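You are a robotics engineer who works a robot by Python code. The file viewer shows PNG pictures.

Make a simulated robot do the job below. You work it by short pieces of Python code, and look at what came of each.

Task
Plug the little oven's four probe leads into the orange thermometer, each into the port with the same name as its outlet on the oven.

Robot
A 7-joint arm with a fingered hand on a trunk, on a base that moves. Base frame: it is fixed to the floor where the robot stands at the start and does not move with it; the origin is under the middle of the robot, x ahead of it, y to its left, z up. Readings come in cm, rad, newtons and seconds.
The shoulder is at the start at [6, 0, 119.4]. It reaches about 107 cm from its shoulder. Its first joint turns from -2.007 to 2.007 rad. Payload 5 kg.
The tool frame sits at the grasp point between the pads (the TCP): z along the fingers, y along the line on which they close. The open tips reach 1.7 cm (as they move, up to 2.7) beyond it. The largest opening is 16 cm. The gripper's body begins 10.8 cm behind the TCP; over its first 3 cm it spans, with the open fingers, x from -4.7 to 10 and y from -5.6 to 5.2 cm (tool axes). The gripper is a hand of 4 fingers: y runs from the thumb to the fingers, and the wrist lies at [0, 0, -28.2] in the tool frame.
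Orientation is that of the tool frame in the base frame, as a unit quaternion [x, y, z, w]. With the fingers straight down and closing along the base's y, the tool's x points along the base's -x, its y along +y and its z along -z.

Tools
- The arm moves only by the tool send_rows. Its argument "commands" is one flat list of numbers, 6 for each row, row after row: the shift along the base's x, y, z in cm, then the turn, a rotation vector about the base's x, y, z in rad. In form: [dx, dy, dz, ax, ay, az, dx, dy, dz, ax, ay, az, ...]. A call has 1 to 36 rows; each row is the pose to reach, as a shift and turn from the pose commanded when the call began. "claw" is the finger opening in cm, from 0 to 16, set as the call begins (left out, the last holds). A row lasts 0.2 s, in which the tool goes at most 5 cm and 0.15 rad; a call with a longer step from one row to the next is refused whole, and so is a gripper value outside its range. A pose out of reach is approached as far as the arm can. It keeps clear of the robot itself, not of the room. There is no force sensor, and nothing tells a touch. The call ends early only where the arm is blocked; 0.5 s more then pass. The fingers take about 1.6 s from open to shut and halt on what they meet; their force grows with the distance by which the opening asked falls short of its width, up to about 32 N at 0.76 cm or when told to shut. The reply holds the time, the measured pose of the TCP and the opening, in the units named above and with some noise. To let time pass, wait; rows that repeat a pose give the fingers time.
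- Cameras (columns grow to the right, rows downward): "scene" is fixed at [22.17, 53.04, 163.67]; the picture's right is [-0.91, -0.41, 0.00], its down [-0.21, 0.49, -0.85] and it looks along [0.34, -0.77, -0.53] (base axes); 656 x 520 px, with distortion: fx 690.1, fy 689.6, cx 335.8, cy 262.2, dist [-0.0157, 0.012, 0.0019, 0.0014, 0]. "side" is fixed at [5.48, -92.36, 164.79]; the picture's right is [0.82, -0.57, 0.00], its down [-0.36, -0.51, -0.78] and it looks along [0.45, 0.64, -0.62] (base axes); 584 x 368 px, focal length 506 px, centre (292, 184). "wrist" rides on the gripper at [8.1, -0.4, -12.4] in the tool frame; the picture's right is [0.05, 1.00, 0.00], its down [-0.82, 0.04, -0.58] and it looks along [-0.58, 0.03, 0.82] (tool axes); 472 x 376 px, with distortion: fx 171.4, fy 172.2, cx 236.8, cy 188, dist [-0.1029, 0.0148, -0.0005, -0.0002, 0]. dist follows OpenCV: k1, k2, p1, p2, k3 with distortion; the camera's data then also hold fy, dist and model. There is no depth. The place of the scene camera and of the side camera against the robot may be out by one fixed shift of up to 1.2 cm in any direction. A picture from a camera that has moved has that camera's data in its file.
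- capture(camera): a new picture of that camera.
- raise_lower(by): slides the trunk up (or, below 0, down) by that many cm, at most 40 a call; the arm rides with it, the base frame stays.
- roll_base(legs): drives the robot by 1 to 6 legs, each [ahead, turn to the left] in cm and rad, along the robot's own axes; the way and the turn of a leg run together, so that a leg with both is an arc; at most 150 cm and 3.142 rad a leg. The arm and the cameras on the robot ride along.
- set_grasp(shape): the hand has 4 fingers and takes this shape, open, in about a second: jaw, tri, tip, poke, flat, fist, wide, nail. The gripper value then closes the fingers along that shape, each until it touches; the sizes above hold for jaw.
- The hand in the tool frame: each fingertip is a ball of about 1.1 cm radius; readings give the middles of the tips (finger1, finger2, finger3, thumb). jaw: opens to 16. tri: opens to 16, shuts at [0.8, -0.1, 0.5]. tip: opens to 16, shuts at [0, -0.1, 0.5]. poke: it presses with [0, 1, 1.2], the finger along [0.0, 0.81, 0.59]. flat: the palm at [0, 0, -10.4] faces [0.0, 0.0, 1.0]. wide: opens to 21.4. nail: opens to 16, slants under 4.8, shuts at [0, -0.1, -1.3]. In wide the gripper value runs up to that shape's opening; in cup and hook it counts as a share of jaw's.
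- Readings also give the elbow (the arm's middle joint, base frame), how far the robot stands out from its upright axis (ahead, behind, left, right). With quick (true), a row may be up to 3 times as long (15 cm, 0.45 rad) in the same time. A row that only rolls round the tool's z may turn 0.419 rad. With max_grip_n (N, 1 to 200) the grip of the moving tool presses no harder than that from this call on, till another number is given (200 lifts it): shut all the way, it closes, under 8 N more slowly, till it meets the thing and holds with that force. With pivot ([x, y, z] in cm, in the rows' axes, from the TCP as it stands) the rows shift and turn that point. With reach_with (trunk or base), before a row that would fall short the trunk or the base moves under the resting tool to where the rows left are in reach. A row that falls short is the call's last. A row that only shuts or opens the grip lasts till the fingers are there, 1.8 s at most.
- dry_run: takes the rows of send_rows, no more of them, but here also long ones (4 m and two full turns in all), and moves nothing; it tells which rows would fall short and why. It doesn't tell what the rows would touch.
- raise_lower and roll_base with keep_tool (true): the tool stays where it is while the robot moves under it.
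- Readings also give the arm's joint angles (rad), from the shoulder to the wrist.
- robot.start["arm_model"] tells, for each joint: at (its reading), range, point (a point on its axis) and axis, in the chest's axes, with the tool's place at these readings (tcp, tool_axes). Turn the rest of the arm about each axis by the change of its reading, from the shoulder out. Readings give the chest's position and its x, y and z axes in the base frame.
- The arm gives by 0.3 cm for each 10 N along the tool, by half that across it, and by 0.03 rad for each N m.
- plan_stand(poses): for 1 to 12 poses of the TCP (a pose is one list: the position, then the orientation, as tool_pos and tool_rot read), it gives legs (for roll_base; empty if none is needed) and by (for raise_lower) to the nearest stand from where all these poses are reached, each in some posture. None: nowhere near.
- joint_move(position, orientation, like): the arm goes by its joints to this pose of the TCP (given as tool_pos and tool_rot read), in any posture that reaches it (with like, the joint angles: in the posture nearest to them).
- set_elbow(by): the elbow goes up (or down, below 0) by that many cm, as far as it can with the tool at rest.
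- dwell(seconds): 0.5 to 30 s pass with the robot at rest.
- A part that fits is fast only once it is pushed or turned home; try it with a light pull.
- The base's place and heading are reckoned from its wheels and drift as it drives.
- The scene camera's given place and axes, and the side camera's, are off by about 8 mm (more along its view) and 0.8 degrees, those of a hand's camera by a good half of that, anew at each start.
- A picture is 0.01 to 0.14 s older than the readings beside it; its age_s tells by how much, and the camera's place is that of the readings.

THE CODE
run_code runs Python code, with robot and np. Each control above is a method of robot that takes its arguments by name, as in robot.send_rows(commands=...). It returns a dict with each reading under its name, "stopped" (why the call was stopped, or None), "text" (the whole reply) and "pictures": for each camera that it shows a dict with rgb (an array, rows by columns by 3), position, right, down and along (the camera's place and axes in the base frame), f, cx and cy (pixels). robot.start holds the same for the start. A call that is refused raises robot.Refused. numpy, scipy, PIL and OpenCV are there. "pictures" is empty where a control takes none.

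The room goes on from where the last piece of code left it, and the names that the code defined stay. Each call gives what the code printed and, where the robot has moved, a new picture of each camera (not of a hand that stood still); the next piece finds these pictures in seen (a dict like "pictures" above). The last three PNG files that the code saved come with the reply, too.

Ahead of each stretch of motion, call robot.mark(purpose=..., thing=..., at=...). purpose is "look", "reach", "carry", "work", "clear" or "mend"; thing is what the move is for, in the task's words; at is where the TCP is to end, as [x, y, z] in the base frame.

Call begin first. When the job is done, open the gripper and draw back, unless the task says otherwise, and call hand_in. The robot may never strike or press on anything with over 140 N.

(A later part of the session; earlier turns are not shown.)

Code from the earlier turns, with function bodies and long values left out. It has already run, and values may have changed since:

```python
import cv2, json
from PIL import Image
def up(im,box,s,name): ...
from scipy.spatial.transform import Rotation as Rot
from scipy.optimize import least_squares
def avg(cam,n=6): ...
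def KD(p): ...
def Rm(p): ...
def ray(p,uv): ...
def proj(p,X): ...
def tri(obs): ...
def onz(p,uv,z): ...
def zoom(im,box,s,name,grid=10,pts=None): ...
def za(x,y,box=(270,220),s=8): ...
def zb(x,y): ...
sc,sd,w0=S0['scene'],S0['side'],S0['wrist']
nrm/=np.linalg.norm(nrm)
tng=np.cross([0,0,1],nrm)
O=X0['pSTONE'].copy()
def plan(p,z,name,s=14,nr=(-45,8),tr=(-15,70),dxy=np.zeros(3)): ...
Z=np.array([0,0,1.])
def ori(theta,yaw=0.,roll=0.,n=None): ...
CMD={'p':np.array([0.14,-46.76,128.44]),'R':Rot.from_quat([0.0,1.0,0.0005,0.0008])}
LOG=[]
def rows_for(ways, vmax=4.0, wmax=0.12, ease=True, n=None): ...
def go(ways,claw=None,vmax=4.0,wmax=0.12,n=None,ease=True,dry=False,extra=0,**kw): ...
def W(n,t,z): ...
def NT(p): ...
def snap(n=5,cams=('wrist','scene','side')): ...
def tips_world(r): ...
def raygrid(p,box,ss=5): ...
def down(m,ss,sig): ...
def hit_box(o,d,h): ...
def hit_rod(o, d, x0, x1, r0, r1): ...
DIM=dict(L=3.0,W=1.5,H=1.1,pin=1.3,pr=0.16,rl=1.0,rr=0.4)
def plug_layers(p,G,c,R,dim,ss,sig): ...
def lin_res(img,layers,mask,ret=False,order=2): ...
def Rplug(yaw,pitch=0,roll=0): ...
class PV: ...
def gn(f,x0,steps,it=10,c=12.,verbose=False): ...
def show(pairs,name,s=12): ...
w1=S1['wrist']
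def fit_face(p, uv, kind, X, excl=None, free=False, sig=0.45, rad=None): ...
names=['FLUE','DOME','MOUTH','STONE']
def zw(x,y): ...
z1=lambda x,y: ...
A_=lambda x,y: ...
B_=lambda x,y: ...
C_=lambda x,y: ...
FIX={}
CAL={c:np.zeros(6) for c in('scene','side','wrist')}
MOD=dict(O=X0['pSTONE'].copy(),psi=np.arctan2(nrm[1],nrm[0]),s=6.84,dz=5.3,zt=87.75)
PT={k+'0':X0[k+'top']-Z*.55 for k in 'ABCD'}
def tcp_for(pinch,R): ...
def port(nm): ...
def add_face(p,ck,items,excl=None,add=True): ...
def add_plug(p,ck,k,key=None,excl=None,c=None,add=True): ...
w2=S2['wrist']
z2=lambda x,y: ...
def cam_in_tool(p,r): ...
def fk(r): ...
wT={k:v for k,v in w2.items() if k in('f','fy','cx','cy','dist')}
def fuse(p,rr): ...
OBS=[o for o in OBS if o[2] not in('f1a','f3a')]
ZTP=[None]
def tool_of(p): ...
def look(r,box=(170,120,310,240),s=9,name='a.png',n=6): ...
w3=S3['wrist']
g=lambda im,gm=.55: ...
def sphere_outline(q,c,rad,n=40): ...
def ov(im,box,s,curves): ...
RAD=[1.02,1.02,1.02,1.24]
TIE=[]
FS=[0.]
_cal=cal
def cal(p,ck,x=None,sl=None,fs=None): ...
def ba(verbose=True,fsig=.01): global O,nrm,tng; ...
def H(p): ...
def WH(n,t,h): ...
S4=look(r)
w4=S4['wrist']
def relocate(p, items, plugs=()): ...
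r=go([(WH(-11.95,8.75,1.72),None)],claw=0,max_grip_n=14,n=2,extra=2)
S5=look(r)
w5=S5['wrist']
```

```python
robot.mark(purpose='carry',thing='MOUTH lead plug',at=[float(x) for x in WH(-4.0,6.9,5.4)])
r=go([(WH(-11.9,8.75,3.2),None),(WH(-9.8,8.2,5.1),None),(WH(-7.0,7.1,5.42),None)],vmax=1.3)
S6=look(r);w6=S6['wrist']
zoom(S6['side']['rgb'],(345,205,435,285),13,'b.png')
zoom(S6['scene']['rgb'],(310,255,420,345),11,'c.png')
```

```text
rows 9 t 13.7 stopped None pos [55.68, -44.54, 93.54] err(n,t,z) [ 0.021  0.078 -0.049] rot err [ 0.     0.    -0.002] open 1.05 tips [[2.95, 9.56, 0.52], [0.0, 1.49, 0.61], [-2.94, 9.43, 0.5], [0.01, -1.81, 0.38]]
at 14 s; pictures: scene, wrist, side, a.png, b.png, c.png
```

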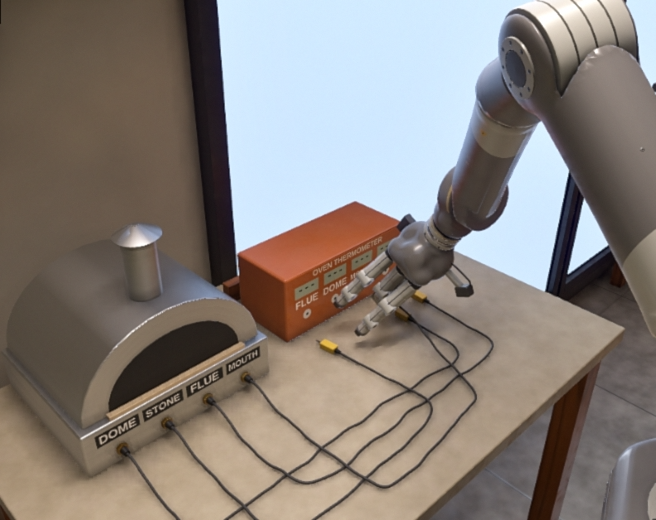

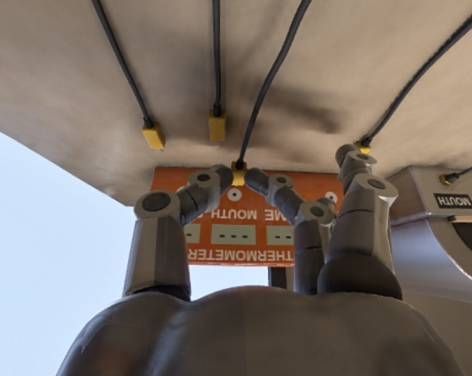

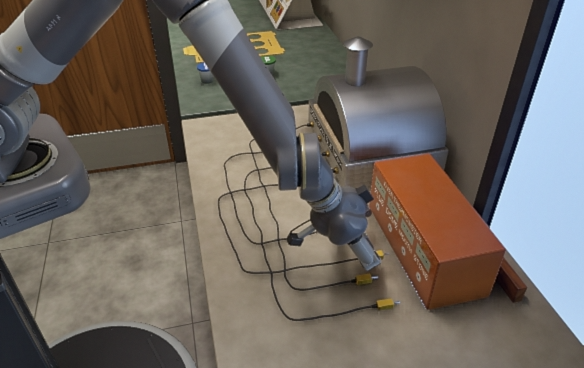

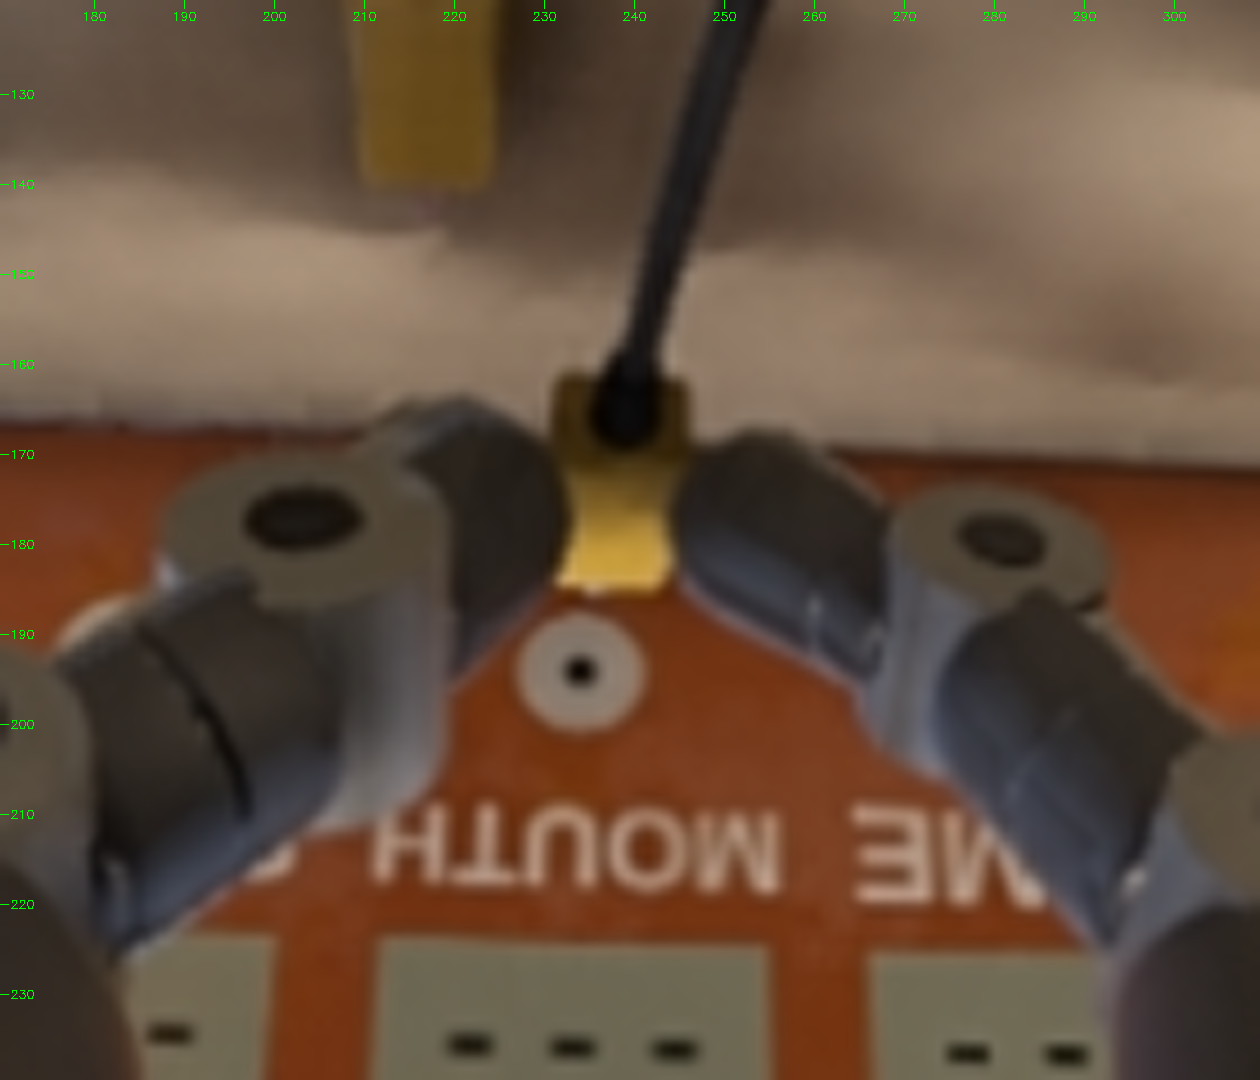

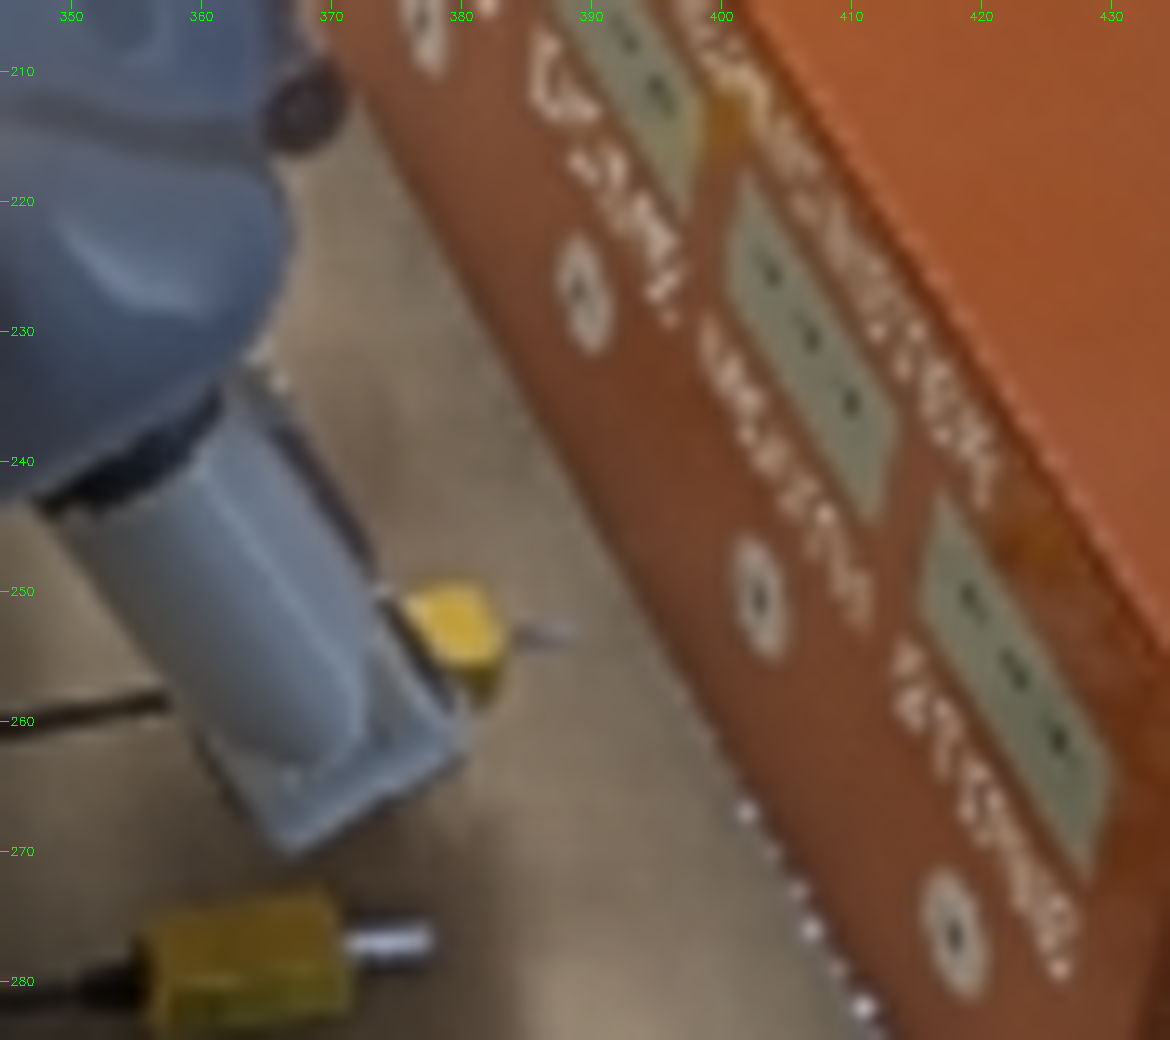

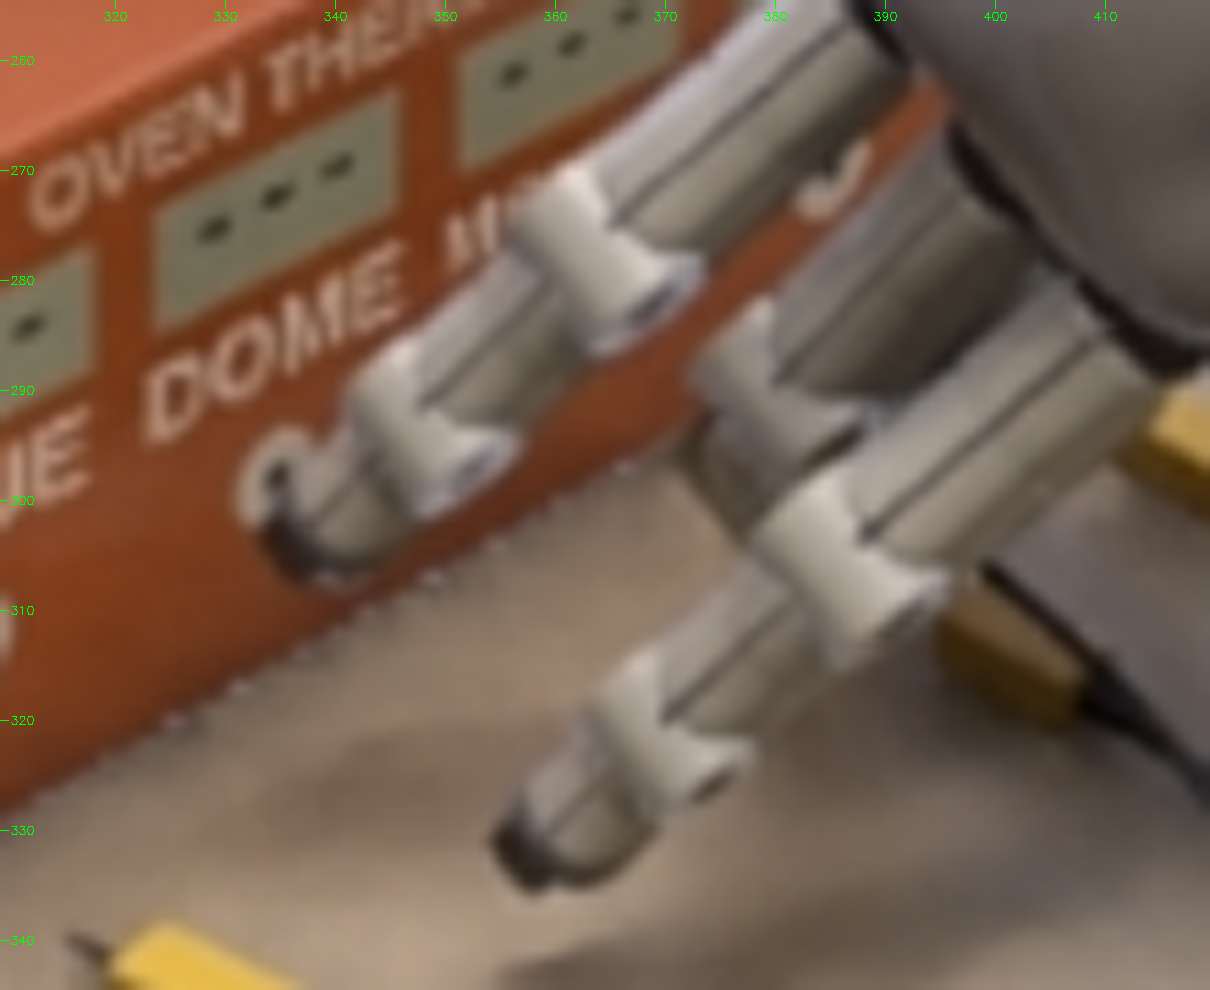

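```python
relocate(w6,['pMOUTH','d3'])
wn=avg('wrist',4)
qT=cal(wT,'wrist')
cs=[(sphere_outline(qT,np.array(f),ra),(0,255,0)) for f,ra in zip(r['fingertips'],RAD)]
Image.fromarray(np.hstack([ov(g(p['rgb']),(320,130,400,240),6,cs) for p in(seen['wrist'],w6,wn)])).save('a.png')
def dark_excl(p,rr):
    # mask of finger2 and thumb tips in the wrist picture
    m=np.zeros(p['rgb'].shape[:2],np.uint8)
    for i,sg in((1,1),(3,-1)):
        for k in np.linspace(0,2.5,6):
            c=np.array(rr['fingertips'][i])+k*np.array([0,sg*.7,-.7])
            cv2.fillPoly(m,[(sphere_outline(cal(wT,'wrist'),c,RAD[i]+.12)*8).astype(np.int32)],1,shift=3)
    return m>0
def thumb_excl(p,rr,a,R,pad=1.75):
    m=np.zeros(p['rgb'].shape[:2],np.uint8)
    ch=[np.array(rr['fingertips'][3]),np.array([0,-3.6,-1.5]),np.array([0,-5.6,-3.8]),np.array([0,-4,-10])]
    for i in range(3):
        for k in np.linspace(0,1,8):
            c=a+R@(ch[i]*(1-k)+ch[i+1]*k)
            cv2.fillPoly(m,[(sphere_outline(p,c,pad if i or k>.6 else 1.3)*8).astype(np.int32)],1,shift=3)
    return m>0
def fit_held(S,c0,ypr0,use_side=True,name='b.png',prior=(.3,.3,.3,6,6,6)):
    w=S['wrist'];rr=w['rd'];a,R=tool_of(w);q=cal(w,'wrist');qs=cal(S['side'],'side')
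    psi=np.degrees(MOD['psi'])
    def pose(x): return WH(*x[:3]),Rplug(psi+x[3],x[4],x[5])
    x0=np.r_[c0,ypr0].astype(float);x=x0.copy()
    for rep in range(2):
        c,Rp=pose(x)
        pvs=[PV(q,c,Rp,sig=.5,excl=dark_excl(w,rr),grow=2.2)]
        if use_side: pvs.append(PV(qs,c,Rp,sig=.45,excl=thumb_excl(qs,rr,a,R),grow=2))
        def f(x):
            c,Rp=pose(x);out=[]
            for i,pv in enumerate(pvs):
                L=plug_layers(pv.p,pv.G,c,Rp,DIM,pv.ss,pv.sig)
                h,w_=L[0].shape;yy,xx=np.mgrid[-1:1:h*1j,-1:1:w_*1j]
                out.append(lin_res2(pv.img,L,pv.mask))
            return np.r_[np.concatenate(out),(x-x0)/np.array(prior)*8]
        x,e=gn(f,x,[.03,.03,.03,1,1,1.5],it=8)
    c,Rp=pose(x);tip=c+Rp[:,0]*(DIM['L']/2+DIM['pin'])
    print('plug centre',x[:3],'yaw,pitch,roll',x[3:],'tip',H(tip),'rms',round(e,1))
    prs=[]
    for pv in pvs:
        m=lin_res2(pv.img,plug_layers(pv.p,pv.G,c,Rp,DIM,pv.ss,pv.sig),pv.mask,True);prs.append((pv.img,m*pv.mask[...,None]))
    show(prs,name,14)
    return x,tip
def lin_res2(img,layers,mask,ret=False):
    h,w=img.shape[:2];yy,xx=np.mgrid[-1:1:h*1j,-1:1:w*1j]
    bg=1-np.sum(layers,0)
    A=np.stack(list(layers)+[layers[2]*yy,bg,bg*xx,bg*yy,bg*yy*yy,bg*yy**3],-1)
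    Am=A[mask];Y=img[mask].astype(float)
    co=np.linalg.solve(Am.T@Am+1e-3*np.eye(Am.shape[1]),Am.T@Y)
    return A@co if ret else (Am@co-Y).ravel()
xB,tip=fit_held(S6,[-5.8,7.0,4.15],[-2,0,0])
print('port',H(port('MOUTH')))
```

```text
pMOUTH [0.036 0.021 0.922 0.244] 8.2
d3 [ 0.041 -0.002  2.705  1.19 ] 9.5
slack [-0.034 -0.012 -0.024 -0.     0.    -0.   ] tcp [-6.967  7.079  5.421] cmd [-7.    7.1   5.42] tips [array([-9.246, 16.661,  3.59 ]), array([-6.655,  8.577,  4.92 ]), array([-4.21 , 16.499,  6.643]), array([-6.776,  5.274,  5.065])]
plug centre [-5.827  6.958  4.17 ] yaw,pitch,roll [-1.755 -0.46  -2.386] tip [-2.978  6.871  4.147] rms 7.8
port [0.    6.833 4.19 ]
at 14 s; pictures: a.png, b.png
```

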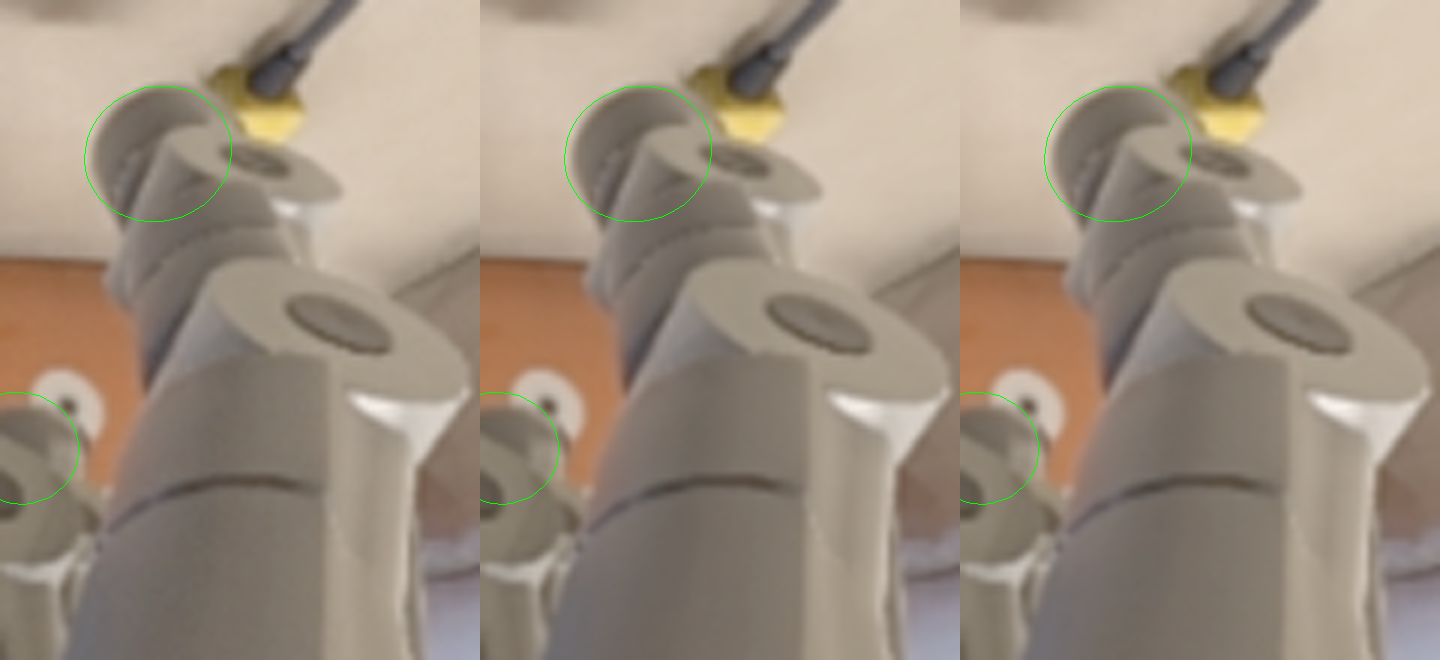

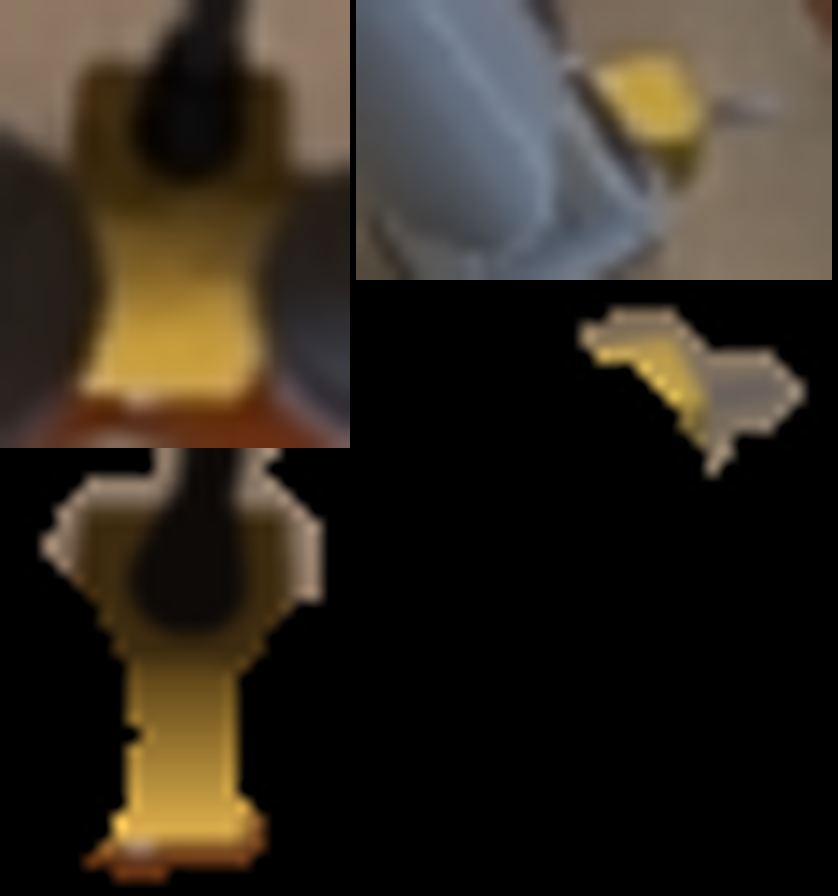

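```python
def move_tip(tip_now,tip_to,dyaw=0,dpitch=0,droll=0):
    # command that carries the held tip from tip_now to tip_to with a turn about it
    dR=Rot.from_rotvec(np.radians(dyaw)*Z)*Rot.from_rotvec(-np.radians(dpitch)*tng)*Rot.from_rotvec(np.radians(droll)*nrm)
    return (tip_to+dR.apply(CMD['p']-tip_now),dR*CMD['R'])
r=go([move_tip(tip,port('MOUTH')-1.3*nrm,dyaw=2.5)],vmax=.5,max_grip_n=6)
S7=look(r);w7=S7['wrist']
relocate(w7,['d3'])
xB,tip=fit_held(S7,[-4.15,6.8,4.2],[.7,0,-2])
```

```text
rows 6 t 15.1 stopped None pos [57.15, -45.48, 93.68] err(n,t,z) [ 0.057 -0.066  0.048] rot err [ 0.003 -0.001 -0.005] open 1.06 tips [[2.98, 11.02, -0.4], [-0.04, 1.53, 0.51], [-2.98, 10.89, -0.34], [0.01, -1.81, 0.38]]
d3 [ 0.045 -0.069  2.718  1.192] 9.9
slack [-0.041  0.057 -0.016  0.     0.    -0.   ] tcp [-5.244  6.828  5.477] cmd [-5.328  6.887  5.463] tips [array([-8.482, 17.735,  4.457]), array([-5.015,  8.375,  5.083]), array([-3.334, 17.782,  7.464]), array([-4.98 ,  5.033,  5.118])]
plug centre [-4.049  6.802  4.178] yaw,pitch,roll [ 0.624 -1.105 -1.416] tip [-1.2    6.833  4.123] rms 10.0
at 15 s; pictures: scene, wrist, side, a.png, b.png
```

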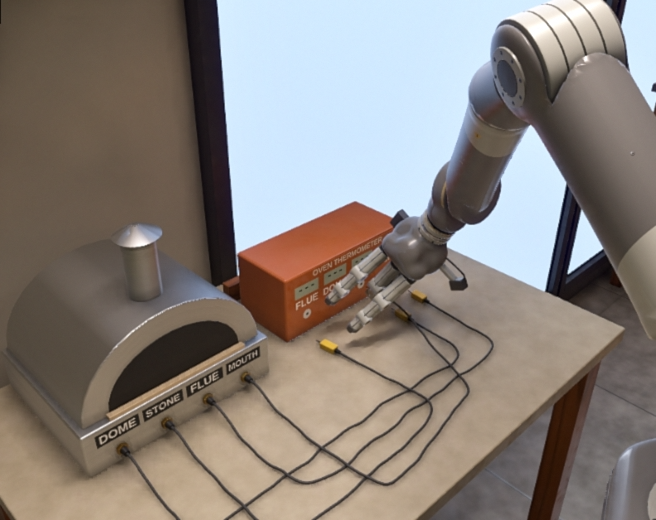

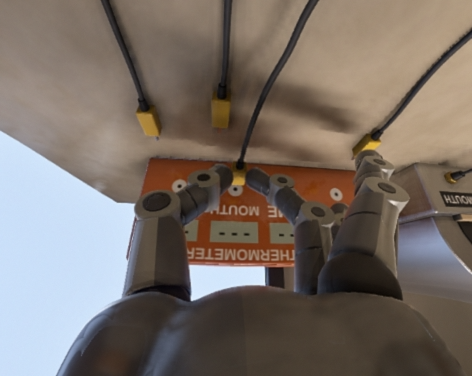

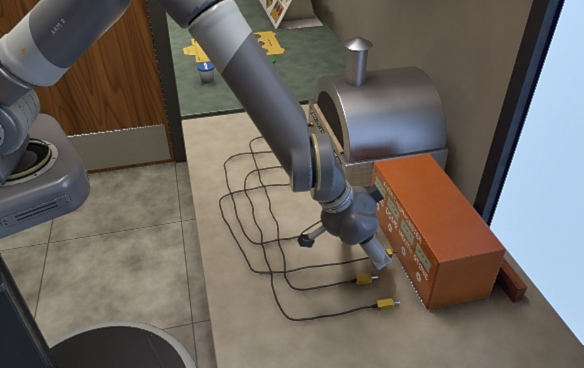

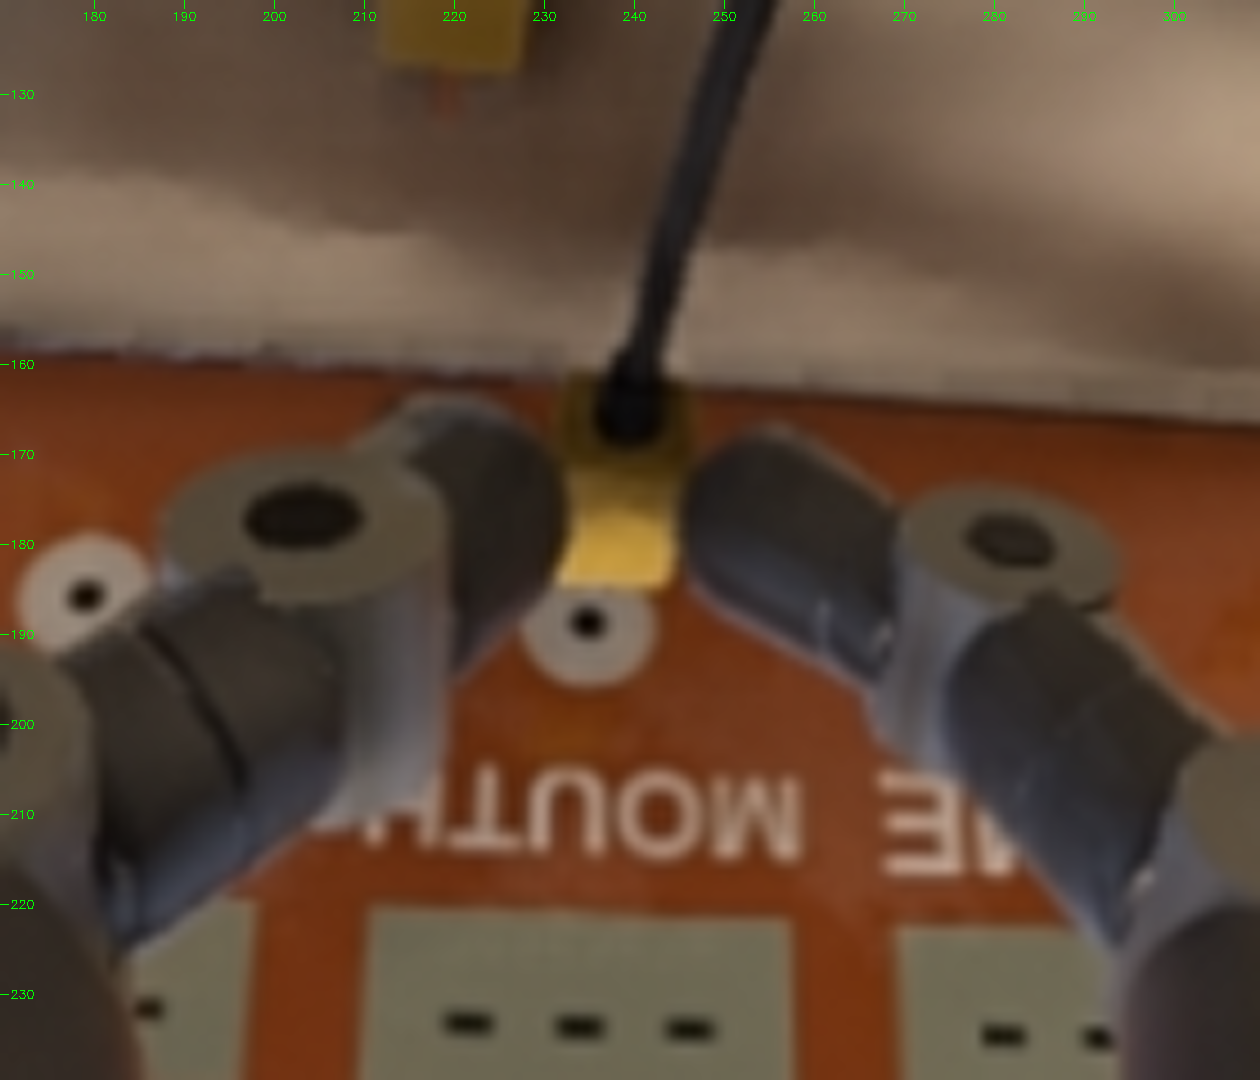

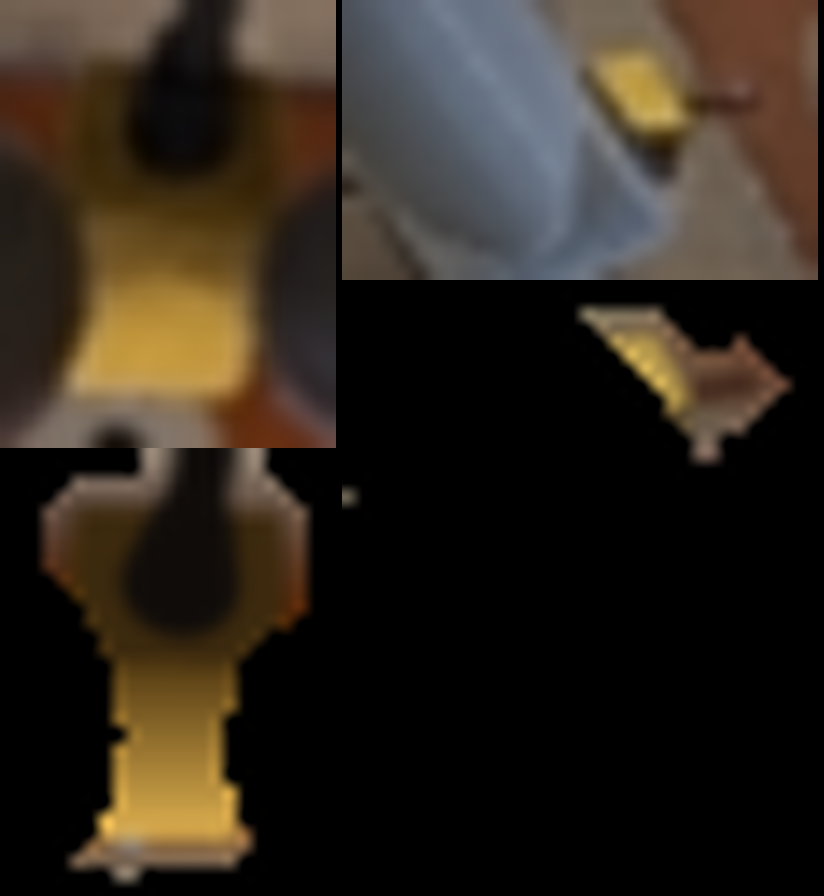

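```python
robot.mark(purpose='work',thing='MOUTH lead plug into MOUTH port',at=[float(x) for x in WH(-2.75,6.85,5.5)])
PM=port('MOUTH')
r=go([move_tip(tip,PM-.4*nrm,dyaw=1.5,dpitch=1),move_tip(tip,PM+.45*nrm,dyaw=1.5,dpitch=1)],vmax=.4)
S8=look(r);w8=S8['wrist']
relocate(w8,['d3'])
zoom(S8['side']['rgb'],(365,215,425,275),18,'c.png')
xB,tip=fit_held(S8,[-2.45,6.73,4.15],[2,0,-2])
```

```text
rows 7 t 16.7 stopped None pos [58.6, -46.11, 93.65] err(n,t,z) [ 0.009 -0.033  0.023] rot err [0.001 0.003 0.   ] open 1.05 tips [[2.98, 11.02, -0.4], [0.03, 1.58, 0.53], [-2.98, 10.89, -0.34], [0.01, -1.81, 0.38]]
d3 [-0.009 -0.029  2.698  1.192] 10.1
slack [ 0.008  0.025 -0.006  0.    -0.     0.   ] tcp [-3.752  6.741  5.379] cmd [-3.701  6.779  5.458] tips [array([-7.282, 17.55 ,  4.292]), array([-3.613,  8.341,  4.934]), array([-2.191, 17.746,  7.387]), array([-3.43 ,  4.954,  5.027])]
plug centre [-2.731  6.744  4.151] yaw,pitch,roll [1.756 1.124 3.149] tip [0.118 6.832 4.207] rms 8.7
at 17 s; pictures: scene, wrist, side, a.png, c.png, b.png
```

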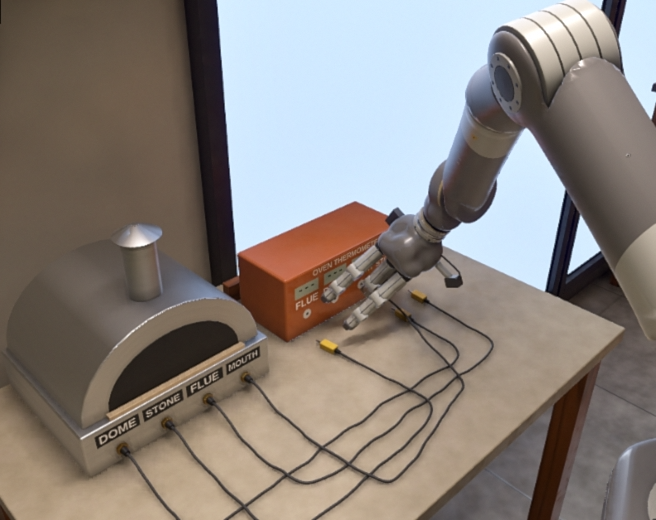

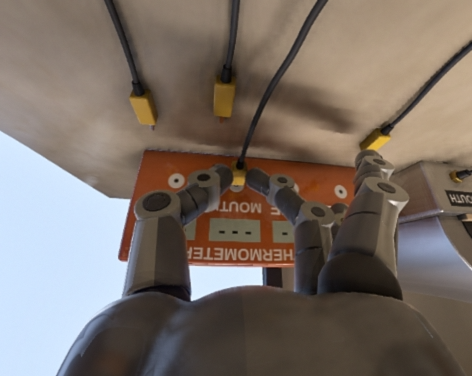

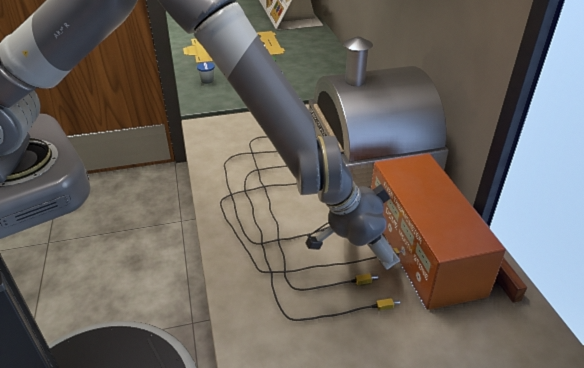

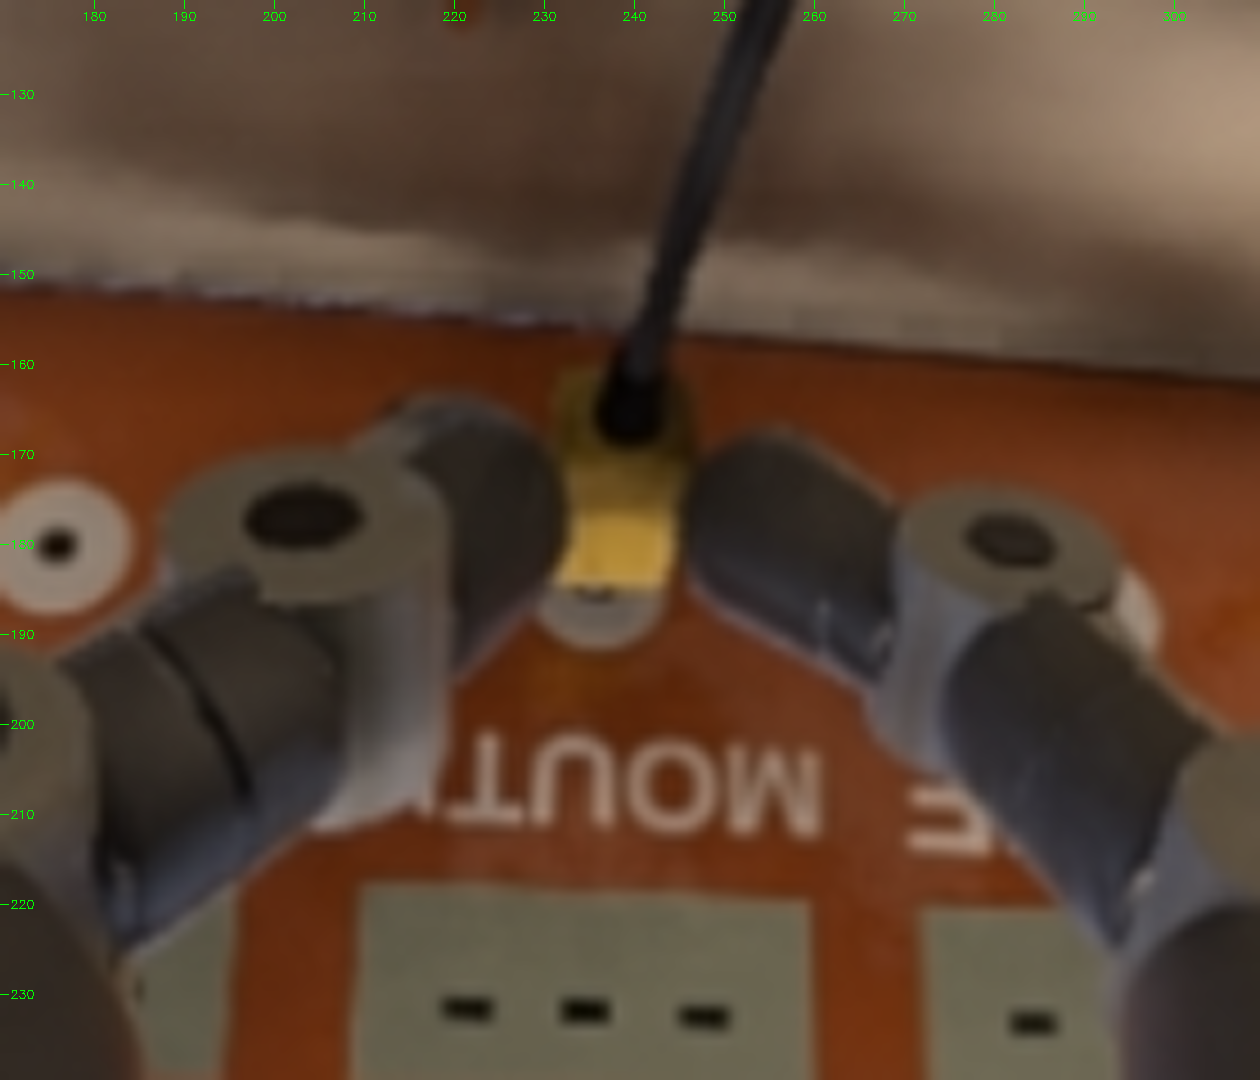

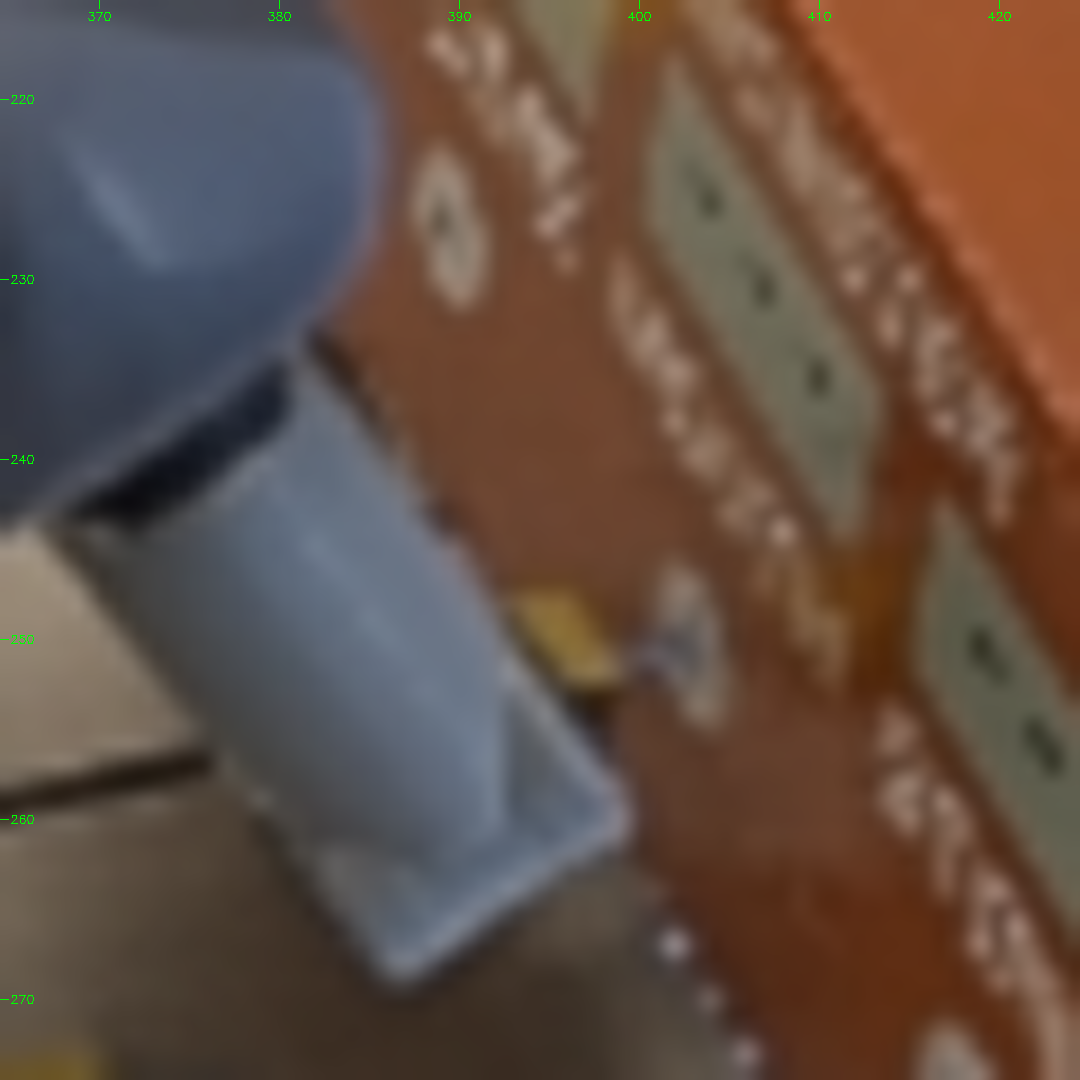

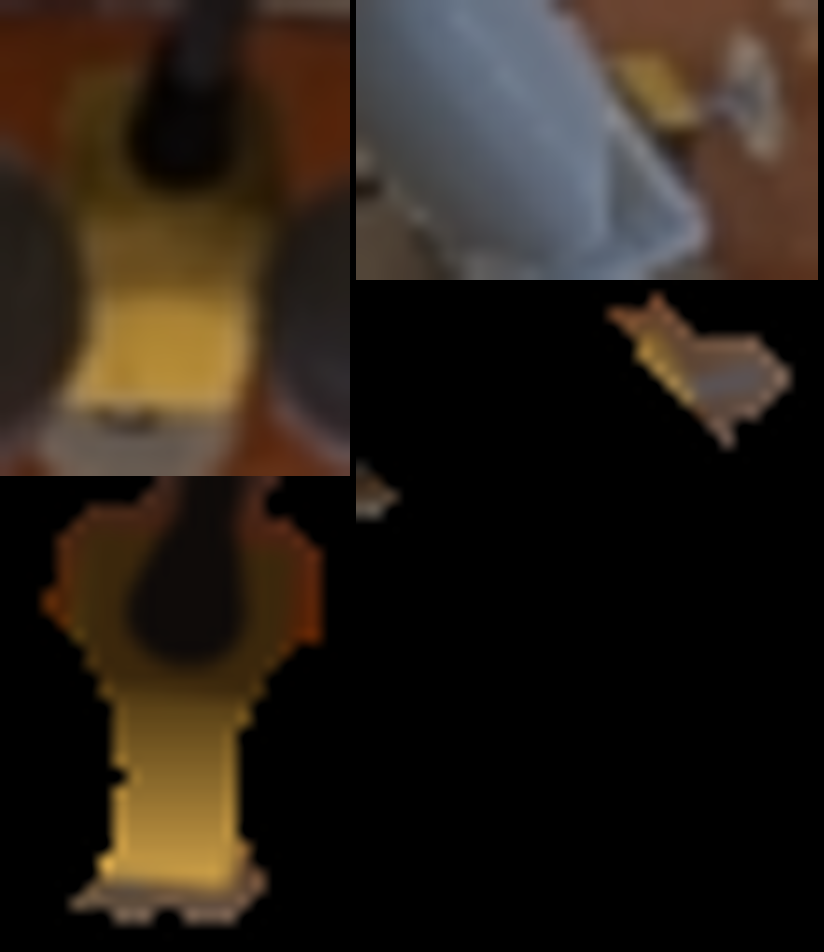

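```python
r=go([(CMD['p']+1.2*nrm,None)],vmax=.35)
S9=look(r);w9=S9['wrist']
relocate(w9,['d3'])
zoom(S9['side']['rgb'],(365,215,425,275),18,'c.png')
zoom(S9['scene']['rgb'],(290,245,400,335),11,'b.png')
```

```text
rows 6 t 18.4 stopped None pos [59.76, -46.51, 93.71] err(n,t,z) [0.036 0.004 0.083] rot err [ 0.    -0.001  0.   ] open 0.82 tips [[3.04, 10.89, -0.28], [0.0, 1.12, 0.35], [-3.07, 10.98, -0.28], [0.01, -1.46, 0.28]]
d3 [0.065 0.029 2.697 1.194] 11.7
slack [-0.058 -0.027  0.007 -0.     0.    -0.   ] tcp [-2.46   6.76   5.457] cmd [-2.501  6.779  5.458] tips [array([-6.007, 17.429,  4.229]), array([-2.36 ,  7.895,  5.175]), array([-0.841, 17.87 ,  7.463]), array([-2.21 ,  5.318,  5.195])]
at 18 s; pictures: scene, wrist, side, a.png, c.png, b.png
```

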